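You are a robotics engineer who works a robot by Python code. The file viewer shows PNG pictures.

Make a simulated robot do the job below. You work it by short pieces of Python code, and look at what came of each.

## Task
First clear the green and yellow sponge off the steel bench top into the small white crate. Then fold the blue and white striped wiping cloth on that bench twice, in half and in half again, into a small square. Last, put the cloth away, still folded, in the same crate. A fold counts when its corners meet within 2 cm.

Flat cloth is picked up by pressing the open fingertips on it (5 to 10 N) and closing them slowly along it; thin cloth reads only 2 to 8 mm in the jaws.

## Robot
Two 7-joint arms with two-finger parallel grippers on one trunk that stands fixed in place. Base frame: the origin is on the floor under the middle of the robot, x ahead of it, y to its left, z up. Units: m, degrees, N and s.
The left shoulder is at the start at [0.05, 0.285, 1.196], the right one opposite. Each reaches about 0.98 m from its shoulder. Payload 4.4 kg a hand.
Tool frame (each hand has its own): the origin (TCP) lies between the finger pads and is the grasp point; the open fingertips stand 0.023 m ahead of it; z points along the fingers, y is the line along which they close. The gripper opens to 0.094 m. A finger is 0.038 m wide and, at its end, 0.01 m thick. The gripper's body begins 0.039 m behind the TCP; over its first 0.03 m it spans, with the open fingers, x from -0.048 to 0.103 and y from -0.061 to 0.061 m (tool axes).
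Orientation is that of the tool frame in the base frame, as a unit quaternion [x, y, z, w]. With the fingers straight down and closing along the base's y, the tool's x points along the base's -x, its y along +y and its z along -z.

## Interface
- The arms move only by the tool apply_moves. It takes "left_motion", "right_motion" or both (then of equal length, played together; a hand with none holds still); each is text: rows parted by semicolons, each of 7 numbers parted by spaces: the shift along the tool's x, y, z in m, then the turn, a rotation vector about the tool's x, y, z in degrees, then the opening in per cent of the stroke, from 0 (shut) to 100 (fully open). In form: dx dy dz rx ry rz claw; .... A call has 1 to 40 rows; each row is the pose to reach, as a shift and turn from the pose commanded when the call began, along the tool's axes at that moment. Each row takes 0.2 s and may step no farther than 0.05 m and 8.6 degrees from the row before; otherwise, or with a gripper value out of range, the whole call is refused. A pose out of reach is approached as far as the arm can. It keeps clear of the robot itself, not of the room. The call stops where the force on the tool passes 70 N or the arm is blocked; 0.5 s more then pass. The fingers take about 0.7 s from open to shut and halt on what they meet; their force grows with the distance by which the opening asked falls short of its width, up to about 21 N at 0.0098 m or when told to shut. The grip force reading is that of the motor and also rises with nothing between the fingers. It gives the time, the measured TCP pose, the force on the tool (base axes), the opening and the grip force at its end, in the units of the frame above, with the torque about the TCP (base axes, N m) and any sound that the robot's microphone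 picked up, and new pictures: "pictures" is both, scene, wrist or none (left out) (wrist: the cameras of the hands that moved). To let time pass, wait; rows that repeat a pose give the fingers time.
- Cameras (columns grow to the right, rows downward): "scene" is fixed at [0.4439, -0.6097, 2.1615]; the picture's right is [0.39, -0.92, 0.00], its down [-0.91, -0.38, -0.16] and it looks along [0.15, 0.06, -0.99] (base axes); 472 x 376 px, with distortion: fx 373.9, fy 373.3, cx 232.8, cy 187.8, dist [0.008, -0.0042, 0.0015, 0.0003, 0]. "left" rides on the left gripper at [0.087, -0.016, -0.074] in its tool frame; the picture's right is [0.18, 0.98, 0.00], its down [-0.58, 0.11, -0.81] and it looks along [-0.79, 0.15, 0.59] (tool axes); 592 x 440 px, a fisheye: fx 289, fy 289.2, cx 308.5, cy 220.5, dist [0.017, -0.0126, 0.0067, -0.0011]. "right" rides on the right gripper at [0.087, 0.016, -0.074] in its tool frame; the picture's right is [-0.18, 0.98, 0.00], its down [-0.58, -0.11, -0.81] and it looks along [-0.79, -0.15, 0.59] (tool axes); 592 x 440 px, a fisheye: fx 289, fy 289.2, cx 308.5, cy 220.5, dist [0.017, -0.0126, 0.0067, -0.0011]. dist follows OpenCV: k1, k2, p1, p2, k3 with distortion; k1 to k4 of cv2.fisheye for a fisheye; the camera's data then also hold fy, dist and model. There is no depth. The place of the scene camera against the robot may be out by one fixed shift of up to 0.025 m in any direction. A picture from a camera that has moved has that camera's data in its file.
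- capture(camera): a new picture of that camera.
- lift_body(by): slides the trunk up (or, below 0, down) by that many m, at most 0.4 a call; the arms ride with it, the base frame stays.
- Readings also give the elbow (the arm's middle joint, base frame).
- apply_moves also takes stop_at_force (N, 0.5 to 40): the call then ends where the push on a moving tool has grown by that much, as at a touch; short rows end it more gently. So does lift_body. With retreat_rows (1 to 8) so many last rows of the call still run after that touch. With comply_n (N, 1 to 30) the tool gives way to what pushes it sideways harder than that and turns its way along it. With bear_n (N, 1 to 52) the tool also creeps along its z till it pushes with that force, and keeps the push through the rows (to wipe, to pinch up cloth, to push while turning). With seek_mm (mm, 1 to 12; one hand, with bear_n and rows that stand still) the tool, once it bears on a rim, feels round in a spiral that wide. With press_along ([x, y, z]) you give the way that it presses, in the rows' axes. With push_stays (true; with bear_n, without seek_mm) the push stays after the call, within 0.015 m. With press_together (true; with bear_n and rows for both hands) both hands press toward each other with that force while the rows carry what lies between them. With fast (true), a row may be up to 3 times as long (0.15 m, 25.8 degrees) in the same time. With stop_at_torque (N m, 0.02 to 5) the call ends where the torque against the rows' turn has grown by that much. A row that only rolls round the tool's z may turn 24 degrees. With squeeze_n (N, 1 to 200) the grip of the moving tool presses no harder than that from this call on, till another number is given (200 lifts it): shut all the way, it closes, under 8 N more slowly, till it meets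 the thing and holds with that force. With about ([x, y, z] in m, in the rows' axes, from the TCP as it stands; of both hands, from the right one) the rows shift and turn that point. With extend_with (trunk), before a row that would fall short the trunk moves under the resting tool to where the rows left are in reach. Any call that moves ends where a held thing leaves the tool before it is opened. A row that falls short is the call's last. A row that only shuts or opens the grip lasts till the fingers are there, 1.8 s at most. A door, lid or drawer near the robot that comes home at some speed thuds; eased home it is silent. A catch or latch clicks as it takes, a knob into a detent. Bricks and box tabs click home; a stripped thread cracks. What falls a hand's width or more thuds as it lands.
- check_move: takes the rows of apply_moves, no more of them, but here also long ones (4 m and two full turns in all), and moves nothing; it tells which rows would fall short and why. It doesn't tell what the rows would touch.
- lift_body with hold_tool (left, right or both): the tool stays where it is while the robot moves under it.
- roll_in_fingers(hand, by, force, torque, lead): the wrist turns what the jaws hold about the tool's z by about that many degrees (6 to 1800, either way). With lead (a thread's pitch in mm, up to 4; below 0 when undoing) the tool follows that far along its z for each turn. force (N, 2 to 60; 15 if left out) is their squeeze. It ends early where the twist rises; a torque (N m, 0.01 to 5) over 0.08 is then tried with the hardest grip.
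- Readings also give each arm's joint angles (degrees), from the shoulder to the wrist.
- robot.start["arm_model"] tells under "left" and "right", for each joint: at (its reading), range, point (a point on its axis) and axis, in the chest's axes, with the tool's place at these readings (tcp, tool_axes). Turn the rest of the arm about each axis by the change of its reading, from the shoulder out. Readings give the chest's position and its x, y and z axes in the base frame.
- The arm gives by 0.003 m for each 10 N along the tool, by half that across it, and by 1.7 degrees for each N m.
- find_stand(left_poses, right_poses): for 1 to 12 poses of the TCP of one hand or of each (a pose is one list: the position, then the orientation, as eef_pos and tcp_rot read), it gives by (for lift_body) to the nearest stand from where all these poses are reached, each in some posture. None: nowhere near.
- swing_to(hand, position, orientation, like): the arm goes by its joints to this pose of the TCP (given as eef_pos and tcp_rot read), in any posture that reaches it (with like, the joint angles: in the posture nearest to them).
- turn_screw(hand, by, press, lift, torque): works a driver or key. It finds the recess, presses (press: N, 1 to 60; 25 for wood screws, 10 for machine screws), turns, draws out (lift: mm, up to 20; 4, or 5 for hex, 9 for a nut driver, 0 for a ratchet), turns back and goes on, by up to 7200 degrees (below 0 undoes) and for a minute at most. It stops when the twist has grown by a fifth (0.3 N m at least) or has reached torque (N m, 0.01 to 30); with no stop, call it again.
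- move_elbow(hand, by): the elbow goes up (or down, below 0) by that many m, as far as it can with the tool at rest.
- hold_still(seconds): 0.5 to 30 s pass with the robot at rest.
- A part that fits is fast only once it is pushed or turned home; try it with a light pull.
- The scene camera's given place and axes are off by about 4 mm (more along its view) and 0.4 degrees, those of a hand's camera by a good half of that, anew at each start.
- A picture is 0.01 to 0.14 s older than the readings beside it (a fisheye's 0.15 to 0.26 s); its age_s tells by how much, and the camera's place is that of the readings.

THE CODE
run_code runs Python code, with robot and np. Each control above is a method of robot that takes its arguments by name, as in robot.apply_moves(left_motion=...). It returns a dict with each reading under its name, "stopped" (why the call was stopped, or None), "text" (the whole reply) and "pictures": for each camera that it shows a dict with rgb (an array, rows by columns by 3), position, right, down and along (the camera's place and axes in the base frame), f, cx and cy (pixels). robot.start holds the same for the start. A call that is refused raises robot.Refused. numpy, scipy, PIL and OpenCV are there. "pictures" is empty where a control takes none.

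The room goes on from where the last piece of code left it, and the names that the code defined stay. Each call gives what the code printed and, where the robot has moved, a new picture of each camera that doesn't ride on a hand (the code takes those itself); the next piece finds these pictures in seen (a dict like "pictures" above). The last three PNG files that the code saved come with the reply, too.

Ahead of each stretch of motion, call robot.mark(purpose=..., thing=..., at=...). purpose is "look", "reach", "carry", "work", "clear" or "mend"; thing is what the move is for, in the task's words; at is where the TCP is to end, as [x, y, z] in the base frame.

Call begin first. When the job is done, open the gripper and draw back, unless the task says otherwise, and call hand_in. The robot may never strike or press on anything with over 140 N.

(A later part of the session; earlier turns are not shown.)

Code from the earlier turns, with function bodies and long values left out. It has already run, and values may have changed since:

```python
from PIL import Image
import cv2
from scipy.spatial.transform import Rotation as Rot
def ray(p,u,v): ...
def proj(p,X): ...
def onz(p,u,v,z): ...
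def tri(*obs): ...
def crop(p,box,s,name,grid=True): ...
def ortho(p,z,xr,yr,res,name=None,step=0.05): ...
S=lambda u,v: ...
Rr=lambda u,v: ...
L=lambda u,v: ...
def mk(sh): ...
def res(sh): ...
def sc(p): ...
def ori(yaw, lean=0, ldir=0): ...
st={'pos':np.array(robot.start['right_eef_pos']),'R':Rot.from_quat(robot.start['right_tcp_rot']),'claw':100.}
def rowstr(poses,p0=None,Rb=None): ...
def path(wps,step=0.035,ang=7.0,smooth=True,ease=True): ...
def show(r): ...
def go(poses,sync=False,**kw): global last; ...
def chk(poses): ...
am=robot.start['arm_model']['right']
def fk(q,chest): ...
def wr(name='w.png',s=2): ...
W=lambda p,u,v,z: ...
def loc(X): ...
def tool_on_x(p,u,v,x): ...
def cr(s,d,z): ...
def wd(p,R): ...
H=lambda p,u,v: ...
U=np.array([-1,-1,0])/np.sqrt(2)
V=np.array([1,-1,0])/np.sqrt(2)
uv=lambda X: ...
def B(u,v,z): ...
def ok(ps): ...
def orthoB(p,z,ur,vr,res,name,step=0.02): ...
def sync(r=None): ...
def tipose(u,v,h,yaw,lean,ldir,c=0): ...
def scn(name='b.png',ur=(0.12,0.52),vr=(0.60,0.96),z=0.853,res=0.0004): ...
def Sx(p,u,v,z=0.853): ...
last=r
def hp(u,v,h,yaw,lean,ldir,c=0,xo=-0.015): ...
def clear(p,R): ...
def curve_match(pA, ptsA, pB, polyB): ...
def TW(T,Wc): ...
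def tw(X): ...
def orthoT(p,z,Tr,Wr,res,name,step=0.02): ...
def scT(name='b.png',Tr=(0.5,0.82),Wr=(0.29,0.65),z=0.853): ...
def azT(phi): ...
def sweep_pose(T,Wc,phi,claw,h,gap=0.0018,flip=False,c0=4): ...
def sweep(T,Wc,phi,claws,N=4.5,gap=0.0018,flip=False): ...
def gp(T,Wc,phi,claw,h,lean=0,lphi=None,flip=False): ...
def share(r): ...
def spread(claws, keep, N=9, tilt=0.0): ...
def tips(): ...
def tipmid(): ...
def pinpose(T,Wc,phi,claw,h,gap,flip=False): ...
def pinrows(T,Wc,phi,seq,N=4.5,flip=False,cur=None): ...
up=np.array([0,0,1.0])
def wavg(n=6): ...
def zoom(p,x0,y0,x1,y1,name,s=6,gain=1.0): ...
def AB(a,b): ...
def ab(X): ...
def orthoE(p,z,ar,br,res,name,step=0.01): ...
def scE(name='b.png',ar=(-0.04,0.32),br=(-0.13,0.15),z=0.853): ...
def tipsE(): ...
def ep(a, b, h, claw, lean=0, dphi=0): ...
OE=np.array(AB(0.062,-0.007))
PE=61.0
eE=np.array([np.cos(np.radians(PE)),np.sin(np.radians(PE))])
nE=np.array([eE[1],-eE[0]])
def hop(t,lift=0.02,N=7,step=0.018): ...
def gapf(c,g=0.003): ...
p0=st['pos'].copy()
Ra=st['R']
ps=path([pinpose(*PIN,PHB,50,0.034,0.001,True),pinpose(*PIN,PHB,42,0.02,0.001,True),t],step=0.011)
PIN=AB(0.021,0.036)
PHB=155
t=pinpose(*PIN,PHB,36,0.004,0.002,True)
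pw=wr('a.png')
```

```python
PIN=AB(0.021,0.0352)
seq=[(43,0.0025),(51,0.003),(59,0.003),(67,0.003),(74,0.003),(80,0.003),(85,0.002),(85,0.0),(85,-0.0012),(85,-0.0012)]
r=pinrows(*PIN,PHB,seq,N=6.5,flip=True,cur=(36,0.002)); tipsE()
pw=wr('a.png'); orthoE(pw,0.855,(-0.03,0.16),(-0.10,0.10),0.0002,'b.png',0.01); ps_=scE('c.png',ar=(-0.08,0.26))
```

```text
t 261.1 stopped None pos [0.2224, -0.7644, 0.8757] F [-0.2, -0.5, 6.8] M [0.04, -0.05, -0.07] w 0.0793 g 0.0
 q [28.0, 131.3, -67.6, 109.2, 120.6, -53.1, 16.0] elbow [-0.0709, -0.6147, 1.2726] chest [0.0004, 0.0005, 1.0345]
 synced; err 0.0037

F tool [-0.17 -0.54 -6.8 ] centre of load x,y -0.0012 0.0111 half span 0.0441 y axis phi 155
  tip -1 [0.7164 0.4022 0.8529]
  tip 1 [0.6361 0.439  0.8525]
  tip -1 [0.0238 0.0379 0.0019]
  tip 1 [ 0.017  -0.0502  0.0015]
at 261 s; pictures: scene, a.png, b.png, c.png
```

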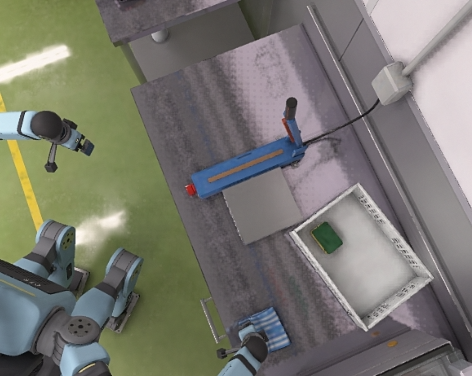

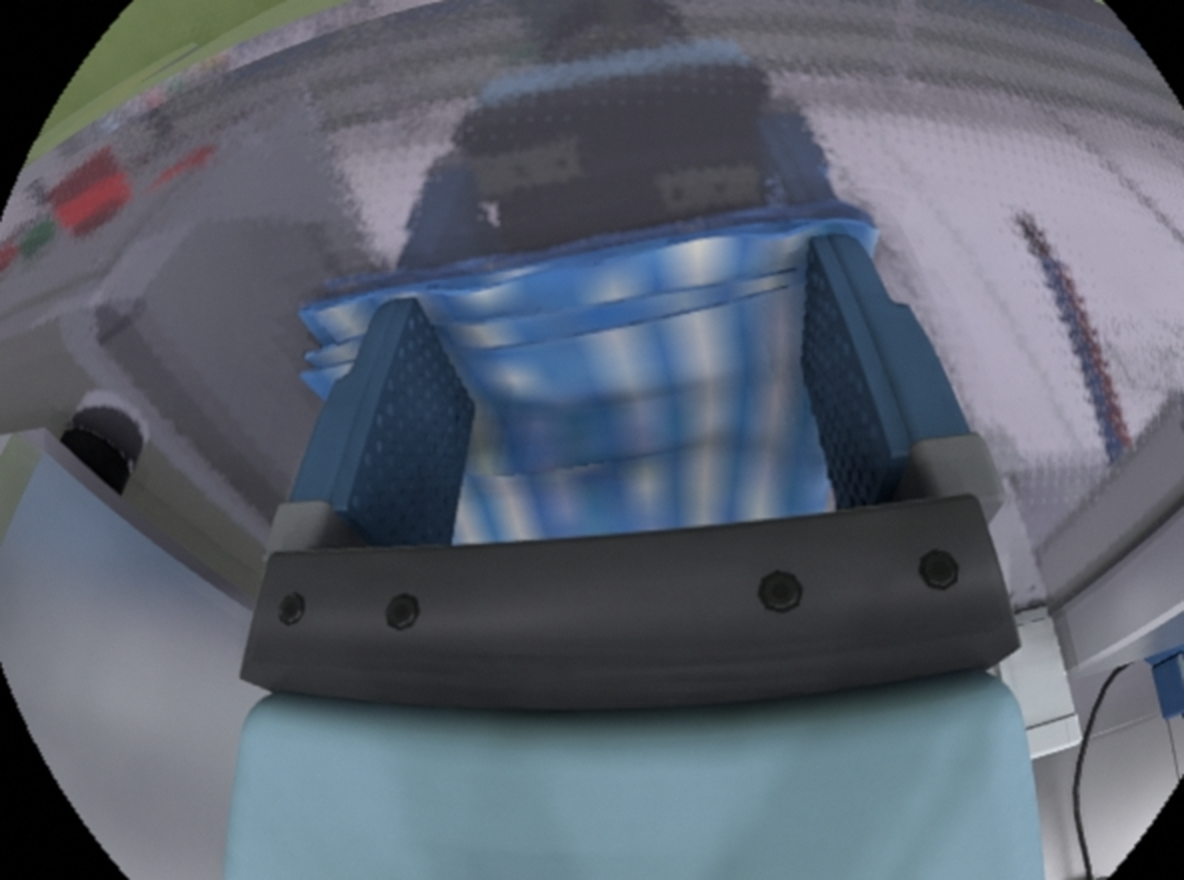

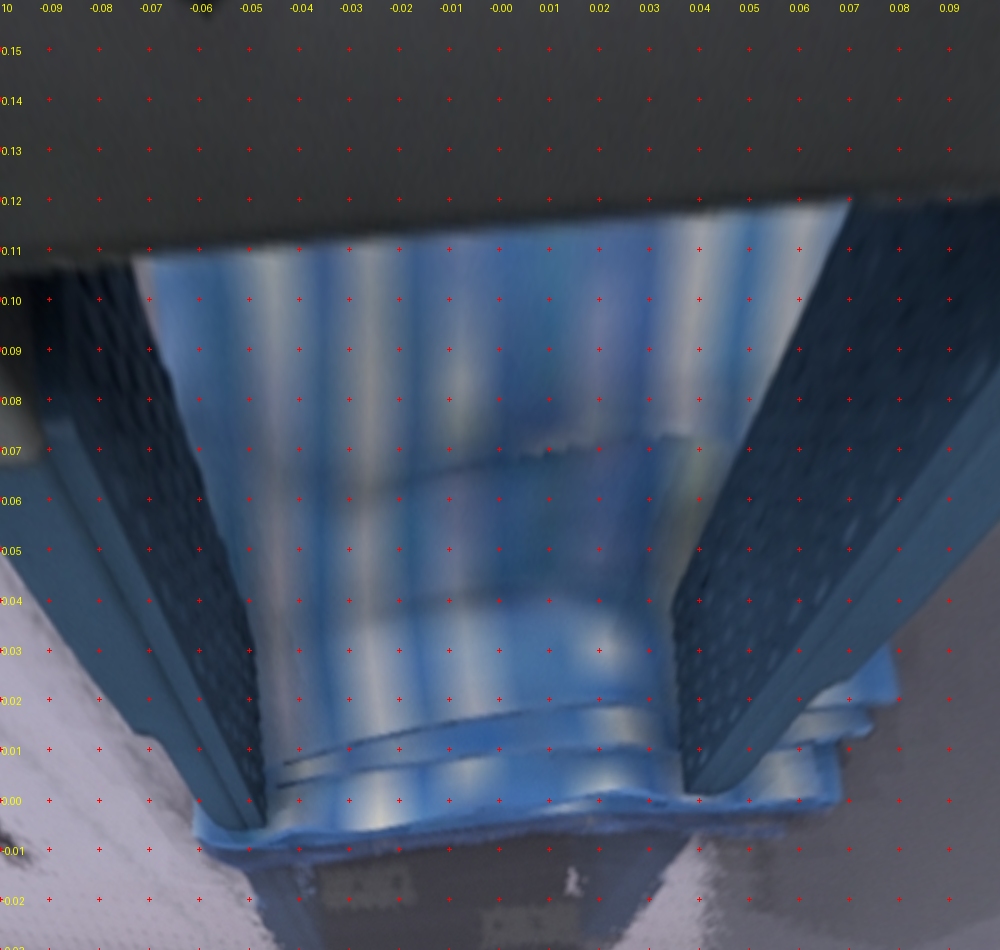

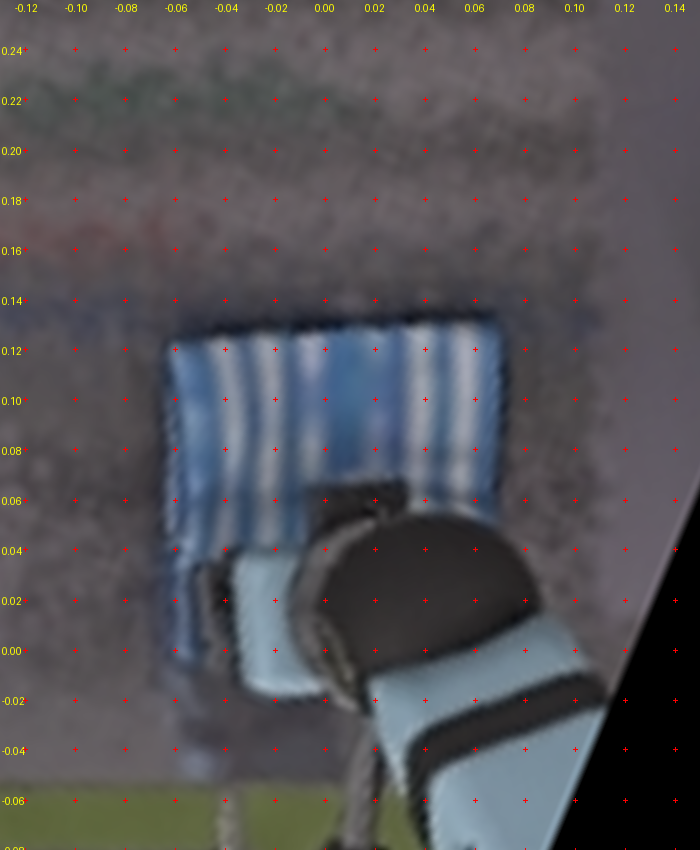

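```python
YC=azT(PE)-90
def cp(a,b,h,claw,th,dyaw=0):
    # tip centre at (a,b,h); fingers point toward +e, +y finger on top
    return tipose(*TW(*AB(a,b)),h,YC+dyaw,th,azT(PE)+dyaw,claw)
AZD=np.degrees(np.arctan2(-.523,.852))
def kp(s,d,h,claw,th,psi):
    az=AZD-psi; R=ori(az-90,th,az); return (cr(s,d,0.861+h)-0.023*R.apply([0,0,1]),R,claw)
m0=tipmid(); print(ab(m0), np.degrees(np.arctan2(*st['R'].apply([0,1,0])[[1,0]]))-90)
seq=[gp(*AB(0.01,0.005),110,85,0.002,flip=True),gp(*AB(-0.006,0.015),65,85,0.002,flip=True),gp(*AB(-0.02,0.03),61,70,0.05,flip=True)]
for th in (60,70,80):
    s2=seq+[cp(-0.10,0.04,0.03,55,th*0.7),cp(-0.11,0.04,0.0,55,th),cp(-0.062,0.04,0.0,55,th)]
    print(th,chk(s2)[:420])
p=robot.capture(camera='scene')['pictures']['scene']; p=sc(p)
def orthoC(p,z,sr,dr,res,name,step=0.02):
    from PIL import ImageDraw
    ss=np.arange(sr[0],sr[1],res); ds=np.arange(dr[1],dr[0],-res); sg,dg=np.meshgrid(ss,ds)
    o=cr(0,0,z); es=cr(1,0,z)-o; ed=cr(0,1,z)-o
    pts=o+sg.reshape(-1,1)*es+dg.reshape(-1,1)*ed
    m=proj(p,pts).astype(np.float32)
    out=cv2.remap(p['rgb'],m[:,0].reshape(sg.shape),m[:,1].reshape(sg.shape),cv2.INTER_CUBIC)
    im=Image.fromarray(out); d=ImageDraw.Draw(im)
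    for v in np.arange(np.ceil(dr[0]/step)*step,dr[1],step):
        rr=(dr[1]-v)/res; d.text((2,rr-5),f'{v:.2f}',fill='yellow')
        for u in np.arange(np.ceil(sr[0]/step)*step,sr[1],step):
            c=(u-sr[0])/res; d.line([c-2,rr,c+2,rr],fill='red'); d.line([c,rr-2,c,rr+2],fill='red')
    for u in np.arange(np.ceil(sr[0]/step)*step,sr[1],step): d.text(((u-sr[0])/res-10,2),f'{u:.2f}',fill='yellow')
    im.save(name); return out
orthoC(p,0.861,(-0.06,0.44),(-0.06,0.34),0.0005,'a.png'); orthoC(p,0.952,(-0.06,0.44),(-0.06,0.34),0.0005,'b.png')
```

```text
[ 0.0204 -0.0062  0.0017] -40.347826561814365
60 right hand would fall short: row 4, 5, 6 (row 4: joint 2 at its end (1 is at the shoulder); short by 0.046 m and 21.0 degrees; another posture of the arm reaches the last pose; with extend_with the robot looks for a place from which the rows are in reach)
70 right hand would fall short: row 4, 5, 6 (row 4: joint 2 at its end (1 is at the shoulder); short by 0.049 m and 27.0 degrees; another posture of the arm reaches the last pose; with extend_with the robot looks for a place from which the rows are in reach)
80 right hand would fall short: row 4, 5, 6 (row 4: joint 2 at its end (1 is at the shoulder); short by 0.056 m and 33.0 degrees; another posture of the arm reaches the last pose; with extend_with the robot looks for a place from which the rows are in reach)
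at 261 s; pictures: scene, a.png, b.png
```

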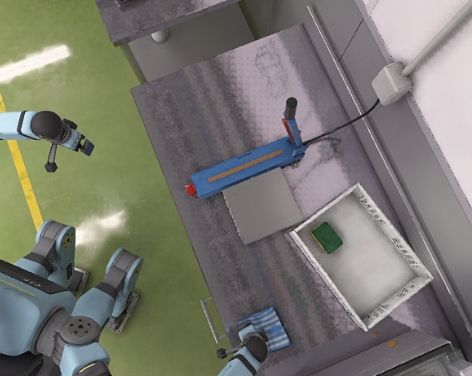

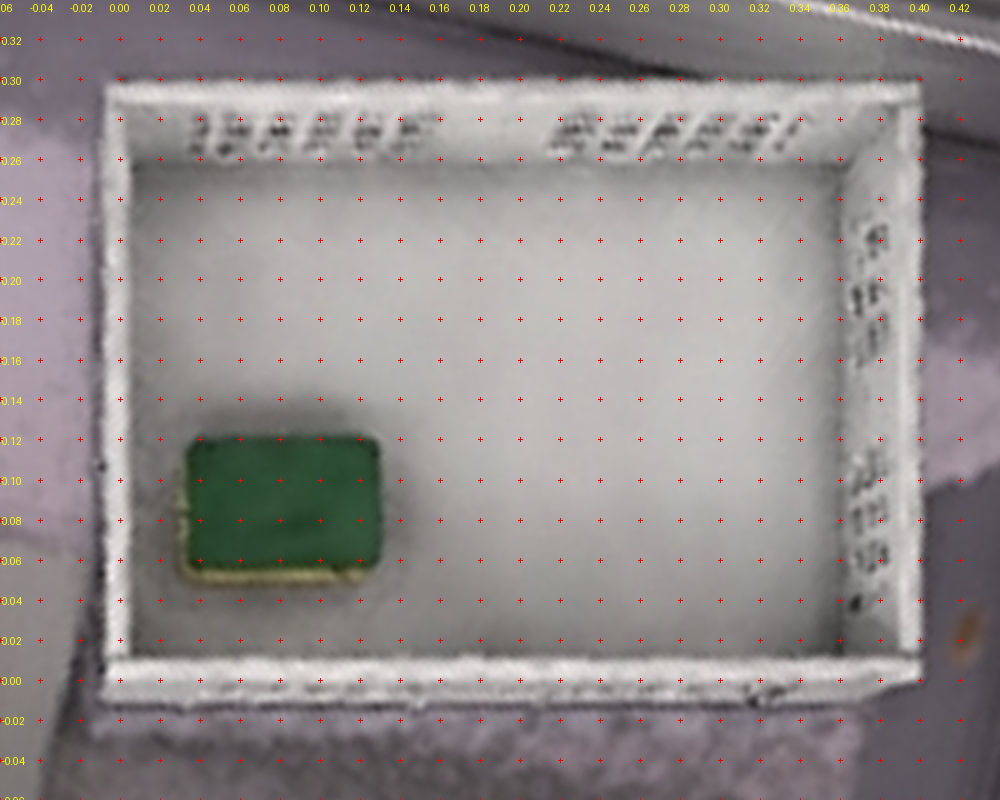

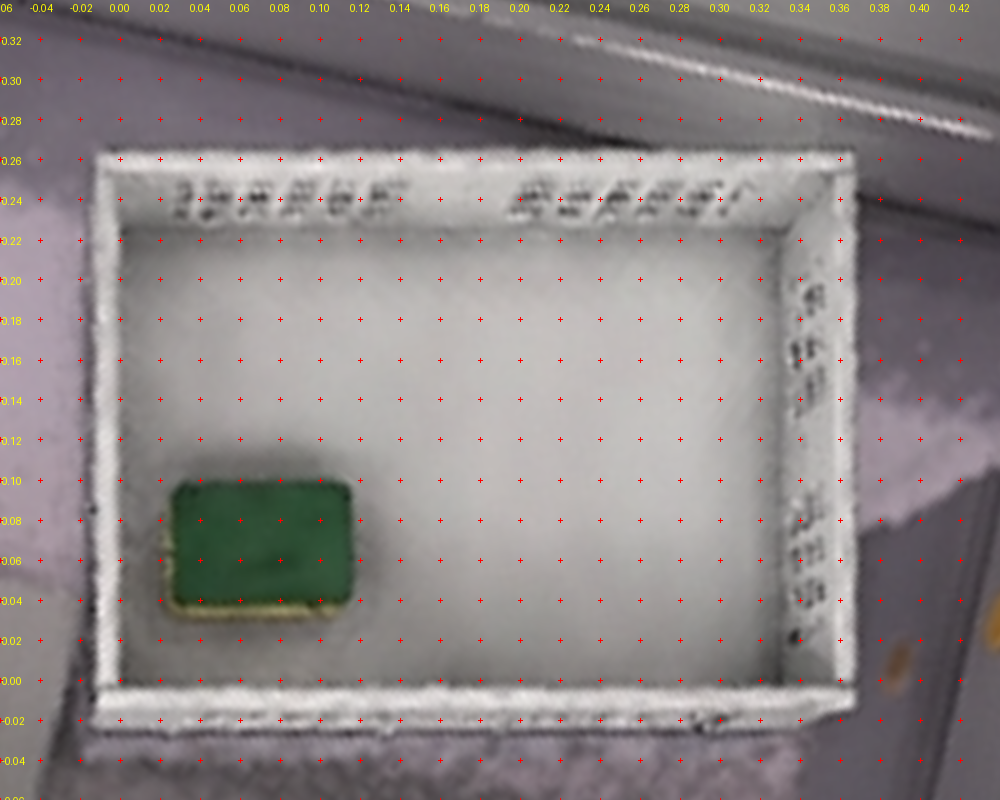

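```python
p=robot.capture(camera='scene')['pictures']['scene']
Image.fromarray(p['rgb']).resize((1416,1128),Image.LANCZOS).save('s.png')
pw=wr('w.png')
scE('b.png',(-0.12,0.25),(-0.2,0.2))
print(robot.start['arm_model']['right'])
print(last['text'])
print(YC,AZD,U,V,eE,nE,OE)
print(B(0,0,0.851), B(*TW(*AB(0,0)),0.851), B(*TW(*AB(-0.055,0)),0.851), cr(0,0,0.861))
```

```text
{'at': [-1.07, 117.76, 18.09, 128.85, 121.73, -84.72, 42.14], 'range': [[-66.0, 170.0], [-23.0, 147.0], [-147.0, 147.0], [2.0, 144.0], [-164.0, 164.0], [-115.0, 115.0], [-172.0, 172.0]], 'point': [[0.05, -0.2094, 0.0], [0.05, -0.285, 0.0], [0.0511, -0.3965, 0.0587], [0.0728, -0.6538, 0.2007], [0.1795, -0.5803, 0.1994], [0.3804, -0.3987, 0.1744], [0.3804, -0.3987, 0.1194]], 'axis': [[0.0, -1.0, 0.0], [-0.9998, 0.0, 0.0188], [0.0087, -0.8849, 0.4656], [-0.2947, 0.4427, 0.8469], [0.7387, 0.6677, -0.092], [0.6706, -0.7419, 0.0001], [0.0001, 0.0, -1.0]], 'slides': [False, False, False, False, False, False, False], 'tcp': [0.3804, -0.3987, 0.0124], 'tool_axes': [[-1.0, 0.0004, -0.0001], [0.0004, 1.0, 0.0], [0.0001, 0.0, -1.0]]}
time_s: 261.1
left_eef_pos: [0.574, -0.0132, 1.0421]
left_tcp_rot: [0.0, 1.0, 0.0, 0.0]
left_wrist_force: [-0.2, -0.1, -0.5]
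left_moment: [0.01, 0.01, 0.04]
left_width: 0.0941
left_grip_force: 0.0
left_joint angles: [88.6, 8.9, -64.3, 85.9, 86.6, -115.3, 75.9]
left_elbow: [0.4677, 0.3331, 1.0358]
right_eef_pos: [0.2224, -0.7644, 0.8757]
right_tcp_rot: [0.345, 0.939, -0.002, -0.001]
right_wrist_force: [-0.2, -0.5, 6.8]
right_moment: [0.04, -0.05, -0.07]
right_width: 0.0793
right_grip_force: 0.0
right_joint angles: [28.0, 131.3, -67.6, 109.2, 120.6, -53.1, 16.0]
right_elbow: [-0.0709, -0.6147, 1.2726]
right joints allow a turn about the tool's z of: [180.0, -190.0]
trunk travel left (down, up): [-0.115, 0.449]
chest position: [0.0004, 0.0005, 1.0345]
chest axes: [[1.0, 0.0, 0.0002], [0.0, 1.0, -0.0008], [-0.0002, 0.0008, 1.0]]
-134.66720921764346 -31.54367342260645 [-0.70710678 -0.70710678  0.        ] [ 0.70710678 -0.70710678  0.        ] [0.48480962 0.87461971] [ 0.87461971 -0.48480962] [0.67174653 0.39977781]
[0.    0.    0.851] [ 0.20356912 -0.75493117  0.851     ] [ 0.16444355 -0.71625748  0.851     ] [ 0.59  -0.77   0.861]
at 261 s; pictures: s.png, w.png, b.png
```

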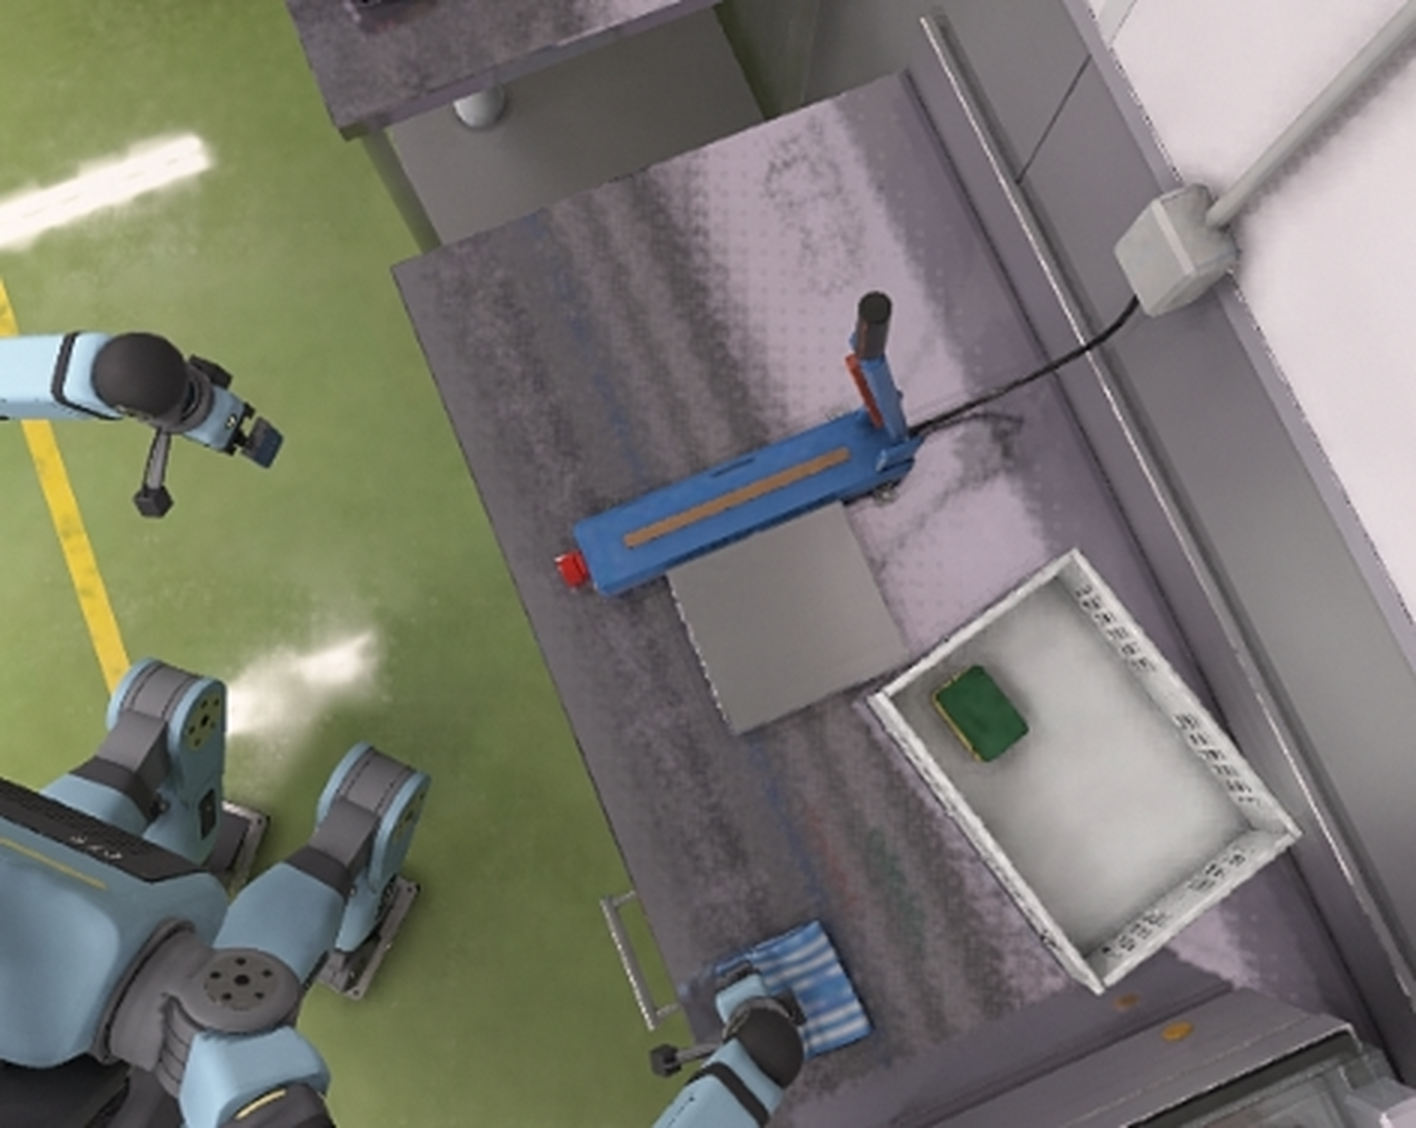

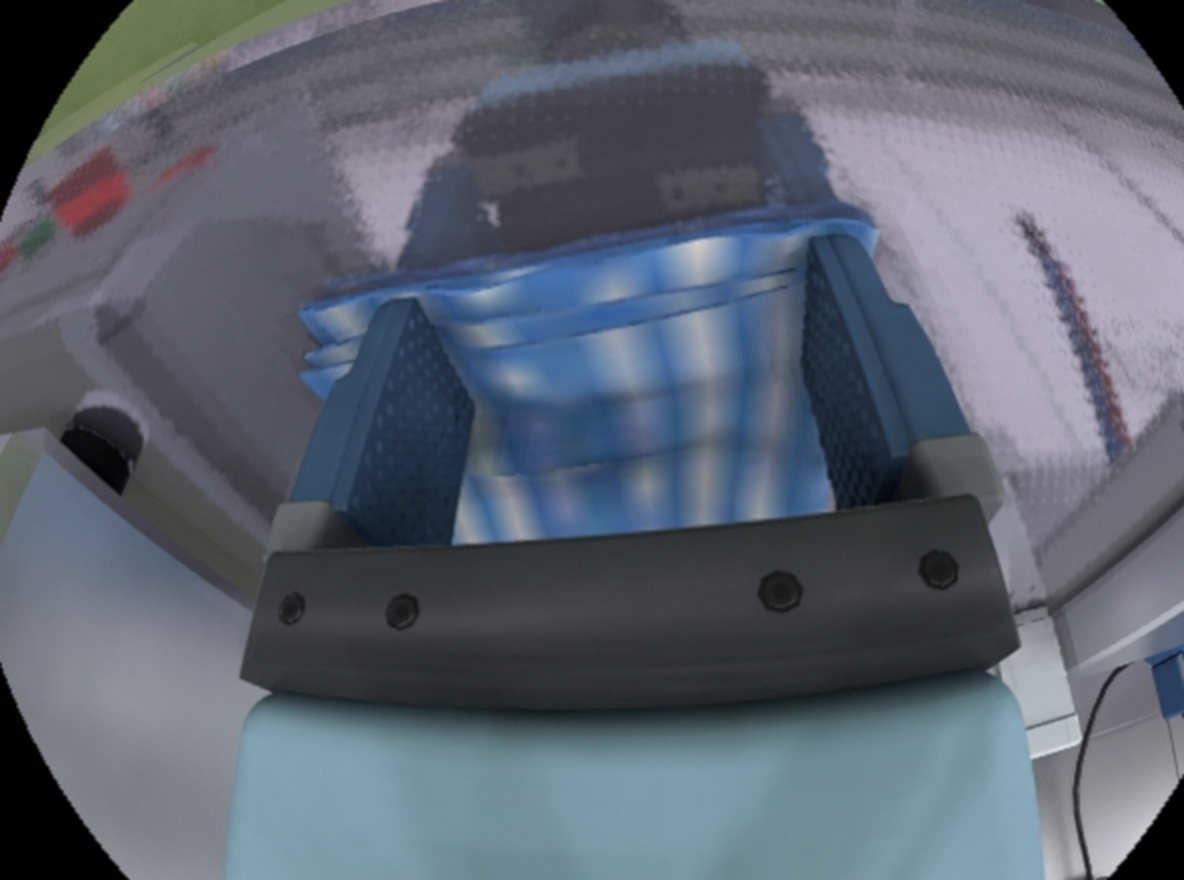

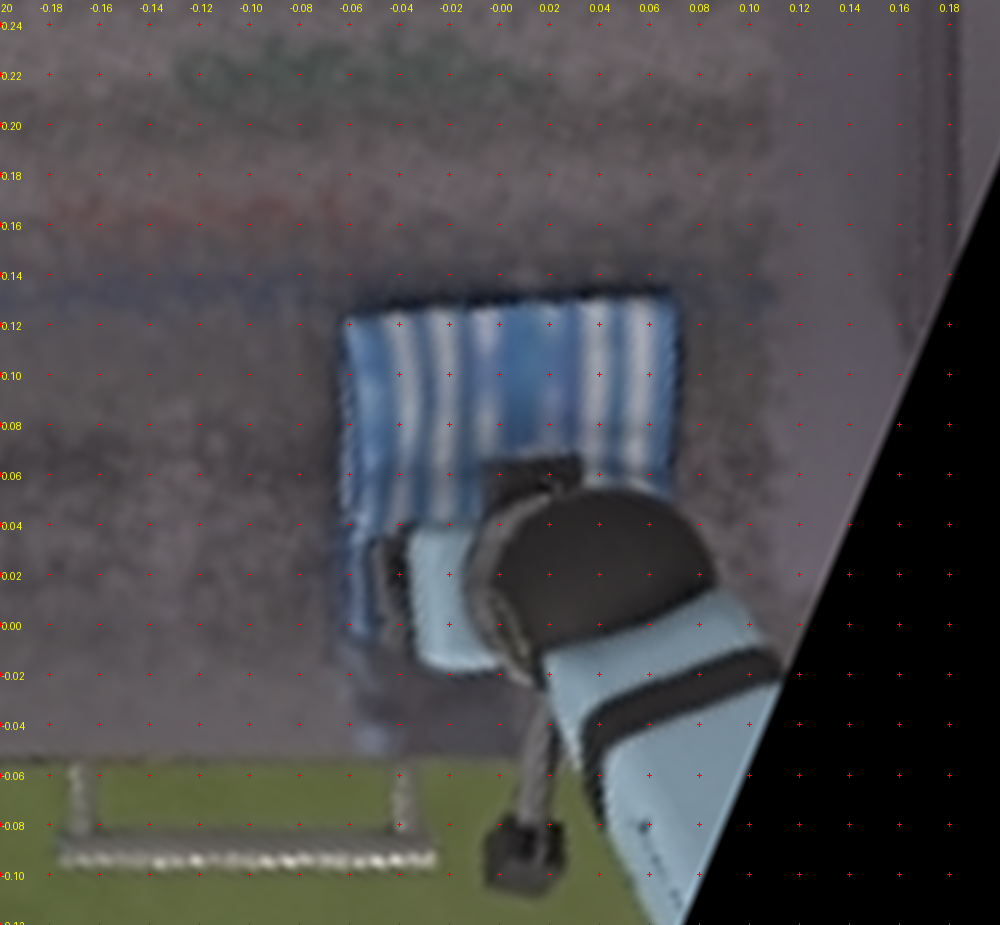

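```python
from scipy.optimize import least_squares
rng_=np.array(am['range'],float)
q0=np.array(last['right_joint angles']); ch0=np.array([0,0,1.0345])
t_,R_,pts=fk(q0,ch0); print(t_,st['pos']); print(np.round(R_,2)); print(np.round(st['R'].as_matrix(),2)); print(np.round(pts,3))
AX=[np.array(a)/np.linalg.norm(a) for a in am['axis']]; PT=[np.array(p) for p in am['point']]; AT=np.array(am['at']); TCP0=np.array(am['tcp']); TA=np.array(am['tool_axes']).T
def rodr(a,t):
    K=np.array([[0,-a[2],a[1]],[a[2],0,-a[0]],[-a[1],a[0],0]]); return np.eye(3)+np.sin(t)*K+(1-np.cos(t))*K@K
def fkJ(q,z):
    Rm=np.eye(3); t=np.array([0,0,z],float); P=[];A=[]
    for i in range(7):
        P.append(Rm@PT[i]+t); A.append(Rm@AX[i])
        Ri=rodr(AX[i],np.radians(q[i]-AT[i])); t=t+Rm@(PT[i]-Ri@PT[i]); Rm=Rm@Ri
    p=Rm@TCP0+t; P=np.array(P);A=np.array(A)
    J=np.vstack([np.cross(A,p-P).T,A.T])
    return p,Rm@TA,J,P
def ik(pose,z,q,it=80,cent=0.0,mg=2):
    q=np.array(q,float); Rt=pose[1].as_matrix(); lo=rng_[:,0]+mg; hi=rng_[:,1]-mg
    for k in range(it):
        p,R,J,P=fkJ(q,z)
        e=np.r_[pose[0]-p,Rot.from_matrix(Rt@R.T).as_rotvec()]
        Wt=np.diag([1,1,1,.2,.2,.2]); free=np.ones(7,bool)
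        for _ in range(3):
            Jf=Wt@J*free
            Ji=Jf.T@np.linalg.inv(Jf@Jf.T+1e-5*np.eye(6))
            dq=np.degrees(Ji@(Wt@e))
            if cent and k<it-10:
                x=(q-rng_.mean(1))/((rng_[:,1]-rng_[:,0])/2); g=-cent*x**7*free
                dq=dq+(np.eye(7)-Ji@Jf)@g
            bad=((q<=lo+1e-6)&(dq<0))|((q>=hi-1e-6)&(dq>0))
            if not (bad&free).any(): break
            free&=~bad
        m=np.abs(dq).max()
        if m>12: dq*=12/m
        q=np.clip(q+dq,lo,hi)
        if m<0.02 and not cent: break
    p,R,J,P=fkJ(q,z)
    err=np.linalg.norm(pose[0]-p)+0.2*Rot.from_matrix(Rt@R.T).magnitude()
    return q,err,P
for z in [1.035,1.1,1.15,1.2,1.3]:
    for th in [60,75,85]:
        q,e,P=ik(cp(-0.058,0.04,-0.005,50,th),z,q0,cent=8)
        print(z,th,q.round(0),round(e,4),P[3].round(2))
```

```text
[ 0.22228291 -0.76264137  0.87594395] [ 0.2224 -0.7644  0.8757]
[[-0.76  0.65 -0.  ]
 [ 0.65  0.76 -0.  ]
 [ 0.   -0.   -1.  ]]
[[-0.76  0.65 -0.  ]
 [ 0.65  0.76 -0.  ]
 [ 0.   -0.   -1.  ]]
[[ 0.05  -0.209  1.034]
 [ 0.05  -0.285  1.034]
 [ 0.011 -0.38   1.108]
 [-0.067 -0.613  1.271]
 [ 0.025 -0.673  1.202]
 [ 0.223 -0.763  1.038]
 [ 0.223 -0.763  0.983]]
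1.035 60 [  7. 139. -97. 134. 128.  55.  93.] 0.0 [ 0.01 -0.58  1.34]
1.035 75 [  21.  133. -106.  133.  126.   69.   82.] 0.0 [-0.05 -0.6   1.29]
1.035 85 [  32.  130. -113.  131.  122.   77.   77.] 0.0 [-0.09 -0.62  1.25]
1.1 60 [  19.  129. -104.  130.  131.   56.   81.] 0.0 [-0.04 -0.62  1.34]
1.1 75 [  33.  125. -115.  128.  125.   70.   76.] 0.0 [-0.08 -0.64  1.28]
1.1 85 [  40.  121. -122.  126.  121.   81.   74.] 0.0 [-0.09 -0.65  1.25]
1.15 60 [  24.  122. -109.  126.  132.   58.   77.] 0.0 [-0.04 -0.65  1.33]
1.15 75 [  39.  118. -122.  124.  125.   74.   74.] 0.0 [-0.07 -0.66  1.28]
1.15 85 [  47.  115. -131.  121.  121.   85.   73.] 0.0 [-0.08 -0.67  1.25]
1.2 60 [  24.  114. -111.  122.  133.   63.   78.] 0.0 [-0.02 -0.68  1.33]
1.2 75 [  50.  112. -133.  119.  125.   76.   73.] 0.0 [-0.07 -0.68  1.28]
1.2 85 [  97.  145. -145.  116.  103.   44.   55.] 0.0136 [-0.28 -0.54  1.14]
1.3 60 [  10.   97. -103.  110.  136.   72.   82.] 0.0 [ 0.04 -0.7   1.33]
1.3 75 [ 103.  145. -145.  109.  117.   24.   44.] 0.0725 [-0.27 -0.54  1.21]
1.3 85 [ 104.  145. -145.  107.  102.   27.   57.] 0.1053 [-0.27 -0.54  1.2 ]
at 261 s; pictures: none, as the robot has not moved
```

```python
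def sh(p,dz): return (p[0]-up*dz,p[1],p[2])
cur=(st['pos'].copy(),st['R'],85)
ea=B(*TW(*AB(1,0)),0)-B(*TW(*AB(0,0)),0); eb=B(*TW(*AB(0,1)),0)-B(*TW(*AB(0,0)),0)
tow=(cur[0]-0.07*ea+0.03*eb,cur[1],85)
lift=(tow[0]+up*0.04-0.01*ea,cur[1],85)
for dz in [0,0.08,0.15,0.22,0.3]:
    seq=[tow,lift,sh(lift,dz)]+[sh(p,dz) for p in [cp(-0.13,0.058,0.03,90,35,40),cp(-0.12,0.058,-0.005,90,60,10),cp(-0.10,0.058,-0.025,90,75),cp(-0.05,0.058,-0.04,90,75),cp(-0.058,0.058,0.0,0,82),cp(-0.06,0.058,0.1,0,70)]]
    print(dz,chk(seq)); print()
```

```text
0 right hand would fall short: row 4, 5, 6, 7, 8, 9 (row 4: joint 2, 6 at its end (1 is at the shoulder); short by 0.043 m and 30.0 degrees; another posture of the arm reaches the last pose; with extend_with the robot looks for a place from which the rows are in reach)

0.08 right hand would fall short: row 4, 5, 6, 7, 8, 9 (row 4: joint 2, 5 at its end (1 is at the shoulder); short by 0.013 m and 8.0 degrees; another posture of the arm reaches the last pose; with extend_with the robot looks for a place from which the rows are in reach)

0.15 right hand would fall short: row 5, 6, 7, 8, 9 (row 5: joint 2, 5 at its end (1 is at the shoulder); short by 0.031 m and 29.0 degrees; another posture of the arm reaches the last pose; with extend_with the robot looks for a place from which the rows are in reach)

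0.22 right hand would fall short: row 5, 6, 7, 8, 9 (row 5: joint 2, 5 at its end (1 is at the shoulder); short by 0.024 m and 23.0 degrees; another posture of the arm reaches the last pose; with extend_with the robot looks for a place from which the rows are in reach)

0.3 right hand would fall short: row 5, 6, 7, 8, 9 (row 5: joint 2, 5 at its end (1 is at the shoulder); short by 0.024 m and 22.0 degrees; another posture of the arm reaches the last pose; with extend_with the robot looks for a place from which the rows are in reach)
at 261 s; pictures: scene
```

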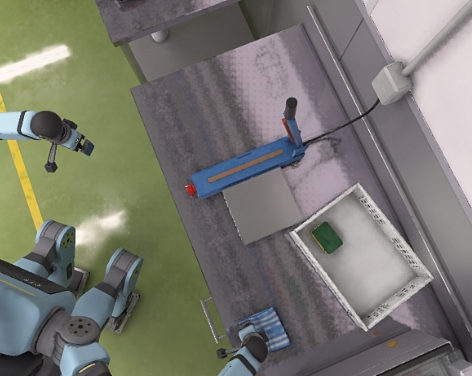

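```python
rs=np.random.RandomState(0)
def sols(pose,z,n=60,cent=0):
    out=[]
    for k in range(n):
        q=rs.uniform(rng_[:,0],rng_[:,1]); q,e,P=ik(pose,z,q,it=60,cent=cent,mg=3)
        if e<0.002: out.append((q,P[3]))
    return out
def showsol(pose,z,n=60,cent=0):
    o=sols(pose,z,n,cent); o.sort(key=lambda x:(np.sign(x[0][5]),x[0][2])); prev=None
    for q,el in o:
        if prev is None or np.abs(q-prev).max()>14: print('  ',q.round(0),el.round(2)); prev=q
for z in [1.035,1.2]:
    print('clamp',z); showsol(cp(-0.05,0.058,-0.04,90,75),z)
for z in [1.035,1.15]:
    print('crate end',z); showsol(kp(0.225,0.12,0.03,0,38,12),z)
    print('crate first',z); showsol(kp(0.235,0.19,0.11,0,70,15),z)
```

```text
clamp 1.035
   [  67.  144. -122.  128.  -56.  -40. -122.] [-0.26 -0.55  1.15]
   [  46.  134. -118.  128.  -57.  -57. -108.] [-0.16 -0.6   1.22]
   [  18.  127. -107.  128.  -54.  -73.  -95.] [-0.03 -0.63  1.26]
   [   3.  125. -100.  128.  -51.  -81.  -89.] [ 0.03 -0.64  1.26]
   [ -52.  127.  -72.  128.  -35. -104.  -65.] [ 0.24 -0.63  1.18]
   [-57.   9.  70. 128.  45. -25. 101.] [-0.29 -0.37  0.8 ]
   [-39.   3.  78. 128.  57. -41.  77.] [-0.21 -0.33  0.71]
   [-15.   1.  90. 128.  57. -61.  60.] [-0.06 -0.31  0.63]
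   [  8.   4. 102. 128.  51. -81.  45.] [ 0.1  -0.33  0.62]
   [ 132.   53.  107.  128.  -37. -103.  -67.] [ 0.23 -0.63  1.19]
   [ 18.   6. 107. 128.  47. -89.  38.] [ 0.17 -0.35  0.64]
   [ 109.   48.  116.  128.  -26. -111.  -53.] [ 0.31 -0.61  1.12]
   [  50.   20.  119.  128.   26. -111.    9.] [ 0.34 -0.44  0.77]
   [  28.  129. -111.  128.  124.   68.   81.] [-0.07 -0.62  1.25]
   [ -4. 124. -96. 128. 130.  84.  94.] [ 0.07 -0.64  1.25]
   [-22. 124. -87. 128. 135.  92. 100.] [ 0.13 -0.64  1.24]
   [ -62.   11.   67.  128. -143.   21.  -68.] [-0.31 -0.38  0.84]
   [ -48.    6.   73.  128. -127.   32.  -92.] [-0.26 -0.35  0.76]
   [ -27.    2.   84.  128. -122.   51. -112.] [-0.14 -0.32  0.66]
   [167.  56.  89. 128. 132.  88.  97.] [ 0.1  -0.64  1.25]
   [  -1.    2.   98.  128. -126.   73. -129.] [ 0.04 -0.32  0.62]
   [122.  51. 111. 128. 147. 106. 118.] [ 0.26 -0.62  1.16]
   [106.  47. 116. 128. 156. 112. 129.] [ 0.32 -0.6   1.1 ]
clamp 1.2
   [  61.  110. -144.  112.  -56.  -74. -105.] [-0.07 -0.68  1.25]
   [  45.  104. -134.  112.  -53.  -80. -101.] [-0.02 -0.7   1.25]
   [  26.  101. -119.  112.  -50.  -85.  -98.] [ 0.01 -0.7   1.25]
   [ -6. 100. -92. 112. -46. -89. -93.] [ 0.05 -0.7   1.25]
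   [-63. 105. -45. 112. -37. -98. -84.] [ 0.14 -0.69  1.23]
   [ -61.   14.   47.  112.  -55.   -8. -164.] [-0.3  -0.4   0.99]
   [-57.  11.  49. 112. -31.  -5. 169.] [-0.29 -0.38  0.97]
   [-55.   9.  51. 112.   3.  -4. 133.] [-0.28 -0.37  0.95]
   [-54.   8.  52. 112.  20.  -5. 115.] [-0.28 -0.36  0.95]
   [-51.   6.  54. 112.  48.  -7.  84.] [-0.27 -0.35  0.93]
   [-42.   0.  61. 112.  70. -17.  55.] [-0.22 -0.3   0.88]
   [-26.  -6.  74. 112.  71. -34.  41.] [-0.13 -0.26  0.82]
   [-10.  -9.  89. 112.  67. -50.  32.] [-0.02 -0.24  0.79]
   [167.  80.  94. 112. -45. -90. -93.] [ 0.06 -0.7   1.25]
   [  1.  -8.  98. 112.  63. -60.  26.] [ 0.05 -0.25  0.78]
   [ 24.  -1. 117. 112.  52. -81.  12.] [ 0.21 -0.3   0.81]
   [124.  77. 129. 112. -39. -96. -86.] [ 0.12 -0.7   1.23]
   [ 40.  11. 131. 112.  39. -96.  -2.] [ 0.31 -0.38  0.88]
   [ 105.   71.  143.  112.  -33. -101.  -79.] [ 0.17 -0.69  1.22]
   [-11. 100. -88. 112. 134.  90.  87.] [ 0.06 -0.7   1.25]
   [-58.  12.  48. 112. 138.   6.   0.] [-0.29 -0.39  0.98]
   [-57.  11.  49. 112. 155.   5. -18.] [-0.29 -0.38  0.97]
   [ -54.    8.   52.  112. -161.    5.  -64.] [-0.28 -0.36  0.95]
   [167.  80.  94. 112. 135.  90.  87.] [ 0.06 -0.7   1.25]
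   [130.  78. 125. 112. 140.  95.  93.] [ 0.11 -0.7   1.24]
   [  48.   17.  136.  112. -149.  102.  169.] [ 0.33 -0.42  0.92]
   [103.  70. 144. 112. 148. 102. 102.] [ 0.18 -0.68  1.21]
crate end 1.035
   [ 112.   70. -135.   34.  112.  -45.   95.] [ 0.2  -0.68  1.08]
   [  98.   73. -105.   34.   94.  -50.   96.] [ 0.19 -0.68  1.05]
   [ 81.  73. -72.  34.  77. -55.  96.] [ 0.19 -0.68  1.02]
   [ 67.  70. -41.  34.  60. -61.  93.] [ 0.2  -0.67  0.99]
   [ -63.  129.  -30.   34. -156.  -37.   65.] [ 0.29 -0.62  1.14]
   [ 61.  65. -18.  34.  46. -65.  90.] [ 0.22 -0.66  0.96]
   [-59. 121.  -3.  34. 161. -36.  81.] [ 0.24 -0.65  1.13]
   [ 59.  61.  -1.  34.  32. -68.  86.] [ 0.24 -0.65  0.95]
   [ 63.  52.  27.  34.   4. -71.  76.] [ 0.28 -0.62  0.93]
   [ 76.  42.  62.  34. -35. -67.  62.] [ 0.34 -0.58  0.97]
   [ 92.  39.  93.  34. -72. -57.  53.] [ 0.36 -0.57  1.04]
   [ 113.   70. -137.   34.  -67.   44.  -86.] [ 0.2  -0.67  1.08]
   [ 102.   72. -114.   34.  -82.   48.  -84.] [ 0.19 -0.68  1.06]
   [  68.   70.  -42.   34. -119.   60.  -87.] [ 0.2  -0.67  0.99]
   [ -63.  129.  -30.   34.   24.   37. -115.] [ 0.29 -0.62  1.14]
   [  60.   65.  -17.   34. -136.   65.  -91.] [ 0.22 -0.66  0.96]
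   [  60.   56.   13.   34. -161.   70.  -99.] [ 0.26 -0.64  0.94]
   [-62. 113.  28.  34. -55.  41. -88.] [ 0.21 -0.67  1.1 ]
   [  70.   45.   49.   34.  160.   70. -113.] [ 0.32 -0.59  0.95]
   [  78.   41.   67.   34.  139.   66. -120.] [ 0.35 -0.58  0.98]
   [ 102.   41.  113.   34.   81.   48. -128.] [ 0.35 -0.58  1.09]
   [ 110.   45.  132.   34.   54.   41. -124.] [ 0.32 -0.59  1.12]
   [ 115.   48.  143.   34.   36.   38. -119.] [ 0.3  -0.61  1.13]
crate first 1.035
   [ 108.   67. -136.   30.   99.  -13.  111.] [ 0.22 -0.67  1.08]
   [ 86.  69. -81.  30.  68. -22. 108.] [ 0.22 -0.67  1.03]
   [ 78.  68. -61.  30.  59. -25. 104.] [ 0.22 -0.67  1.01]
   [ 71.  67. -43.  30.  51. -28. 100.] [ 0.22 -0.66  0.99]
   [ 64.  55.  10.  30.  21. -35.  81.] [ 0.27 -0.63  0.95]
   [103.  43. 122.  30. -71. -22.  24.] [ 0.34 -0.59  1.09]
   [110.  48. 143.  30. -93. -15.  21.] [ 0.31 -0.61  1.11]
   [ 109.   66. -140.   30.  -77.   12.  -70.] [ 0.23 -0.66  1.08]
   [  96.   69. -104.   30. -101.   19.  -69.] [ 0.22 -0.67  1.05]
   [  87.   70.  -84.   30. -111.   22.  -72.] [ 0.22 -0.67  1.03]
   [  65.   61.  -13.   30. -145.   32.  -90.] [ 0.25 -0.65  0.96]
   [  78.   43.   63.   30.  161.   35. -127.] [ 0.34 -0.58  0.98]
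crate end 1.15
   [  91.   68. -127.   29.  122.  -35.   90.] [ 0.22 -0.67  1.14]
   [ 66.  69. -67.  29.  84. -45.  94.] [ 0.21 -0.67  1.09]
   [ 50.  59.  -5.  29.  41. -56.  86.] [ 0.23 -0.65  1.03]
   [ 51.  54.  16.  29.  22. -59.  80.] [ 0.25 -0.63  1.01]
   [ 68.  42.  73.  29. -36. -57.  60.] [ 0.33 -0.58  1.04]
   [ 78.  41.  96.  29. -62. -51.  53.] [ 0.35 -0.58  1.09]
   [ 85.  42. 112.  30. -82. -45.  51.] [ 0.35 -0.58  1.12]
   [ 90.  44. 124.  30. -96. -41.  51.] [ 0.34 -0.59  1.14]
   [  96.   48.  144.   30. -123.  -35.   54.] [ 0.32 -0.61  1.16]
   [  92.   68. -129.   29.  -56.   35.  -90.] [ 0.22 -0.67  1.14]
   [  83.   69. -108.   29.  -72.   38.  -87.] [ 0.21 -0.67  1.12]
   [ 73.  70. -83.  29. -87.  42. -86.] [ 0.21 -0.67  1.1 ]
   [  56.   66.  -41.   29. -113.   49.  -88.] [ 0.21 -0.66  1.06]
   [  51.   54.   14.   30. -156.   59.  -99.] [ 0.25 -0.63  1.01]
   [  62.   44.   57.   30.  161.   59. -115.] [ 0.31 -0.59  1.02]
   [  73.   41.   84.   30.  132.   54. -124.] [ 0.34 -0.58  1.06]
crate first 1.15
   [  92.   62. -144.   23.  161.   -3.   69.] [ 0.26 -0.65  1.14]
   [  91.   63. -139.   23.  141.   -3.   86.] [ 0.25 -0.65  1.14]
   [ 65.  64. -57.  23.  65. -15. 103.] [ 0.23 -0.66  1.08]
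   [ 58.  60. -24.  23.  48. -19.  92.] [ 0.24 -0.65  1.05]
   [ 56.  55.   6.  23.  31. -23.  79.] [ 0.26 -0.63  1.03]
   [ 58.  50.  28.  23.  18. -25.  68.] [ 0.28 -0.61  1.03]
   [ 68.  44.  66.  23.  -8. -26.  47.] [ 0.32 -0.59  1.05]
   [ 74.  43.  84.  23. -20. -25.  37.] [ 0.33 -0.59  1.07]
   [ 80.  43. 104.  23. -34. -23.  26.] [ 0.34 -0.59  1.1 ]
   [ 85.  45. 119.  23. -45. -20.  17.] [ 0.33 -0.59  1.12]
   [ 92.  49. 144.  23. -64. -15.   5.] [ 0.32 -0.61  1.14]
   [  92.   62. -144.   23.  -22.    3. -108.] [ 0.26 -0.65  1.14]
   [  86.   64. -121.   23.  -75.    6.  -73.] [ 0.25 -0.66  1.13]
   [  81.   65. -104.   23.  -90.    8.  -70.] [ 0.24 -0.66  1.11]
   [  75.   66.  -88.   23. -100.   10.  -71.] [ 0.24 -0.66  1.1 ]
   [  67.   65.  -64.   23. -112.   14.  -76.] [ 0.23 -0.66  1.08]
   [  73.   43.   82.   23.  161.   25. -142.] [ 0.33 -0.59  1.07]
   [  83.   44.  111.   23.  140.   21. -159.] [ 0.34 -0.59  1.11]
at 261 s; pictures: none, as the robot has not moved
```

```python
import re
def short(t):
    m=re.search(r'short: (row [^;]*;[^;]*)',t); return m.group(1) if m else t[:60]
for dz in [0,0.06,0.12]:
  for d1,d2,d3 in [(75,50,25),(65,40,15),(55,30,10)]:
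    seq=[tow,lift,sh(lift,dz)]+[sh(p,dz) for p in [cp(-0.09,0.05,0.04,90,25,d1),cp(-0.11,0.05,0.03,90,50,d2),cp(-0.11,0.055,0.0,90,70,d3),cp(-0.09,0.058,-0.025,90,75),cp(-0.05,0.058,-0.04,90,75),cp(-0.058,0.058,0.0,0,82),cp(-0.06,0.058,0.1,0,70)]]
    print(dz,(d1,d2,d3),short(chk(seq)))
```

```text
0 (75, 50, 25) row 5, 6, 7, 8, 9, 10 (row 5: joint 2, 6 at its end (1 is at the shoulder); short by 0.028 m and 28.0 degrees
0 (65, 40, 15) row 5, 6, 7, 8, 9, 10 (row 5: joint 2, 6 at its end (1 is at the shoulder); short by 0.032 m and 32.0 degrees
0 (55, 30, 10) row 5, 6, 7, 8, 9, 10 (row 5: joint 2, 6 at its end (1 is at the shoulder); short by 0.035 m and 35.0 degrees
0.06 (75, 50, 25) row 5, 6, 7, 8, 9, 10 (row 5: joint 2, 5 at its end (1 is at the shoulder); short by 0.014 m and 15.0 degrees
0.06 (65, 40, 15) row 5, 6, 7, 8, 9, 10 (row 5: joint 2, 5 at its end (1 is at the shoulder); short by 0.02 m and 21.0 degrees
0.06 (55, 30, 10) row 5, 6, 7, 8, 9, 10 (row 5: joint 2, 5 at its end (1 is at the shoulder); short by 0.025 m and 25.0 degrees
0.12 (75, 50, 25) row 5, 6, 7, 8, 9, 10 (row 5: joint 2, 5 at its end (1 is at the shoulder); short by 0.004 m and 3.0 degrees
0.12 (65, 40, 15) row 5, 6, 7, 8, 9, 10 (row 5: joint 2, 5 at its end (1 is at the shoulder); short by 0.008 m and 7.0 degrees
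0.12 (55, 30, 10) row 5, 6, 7, 8, 9, 10 (row 5: joint 2, 5 at its end (1 is at the shoulder); short by 0.011 m and 11.0 degrees
at 261 s; pictures: scene
```

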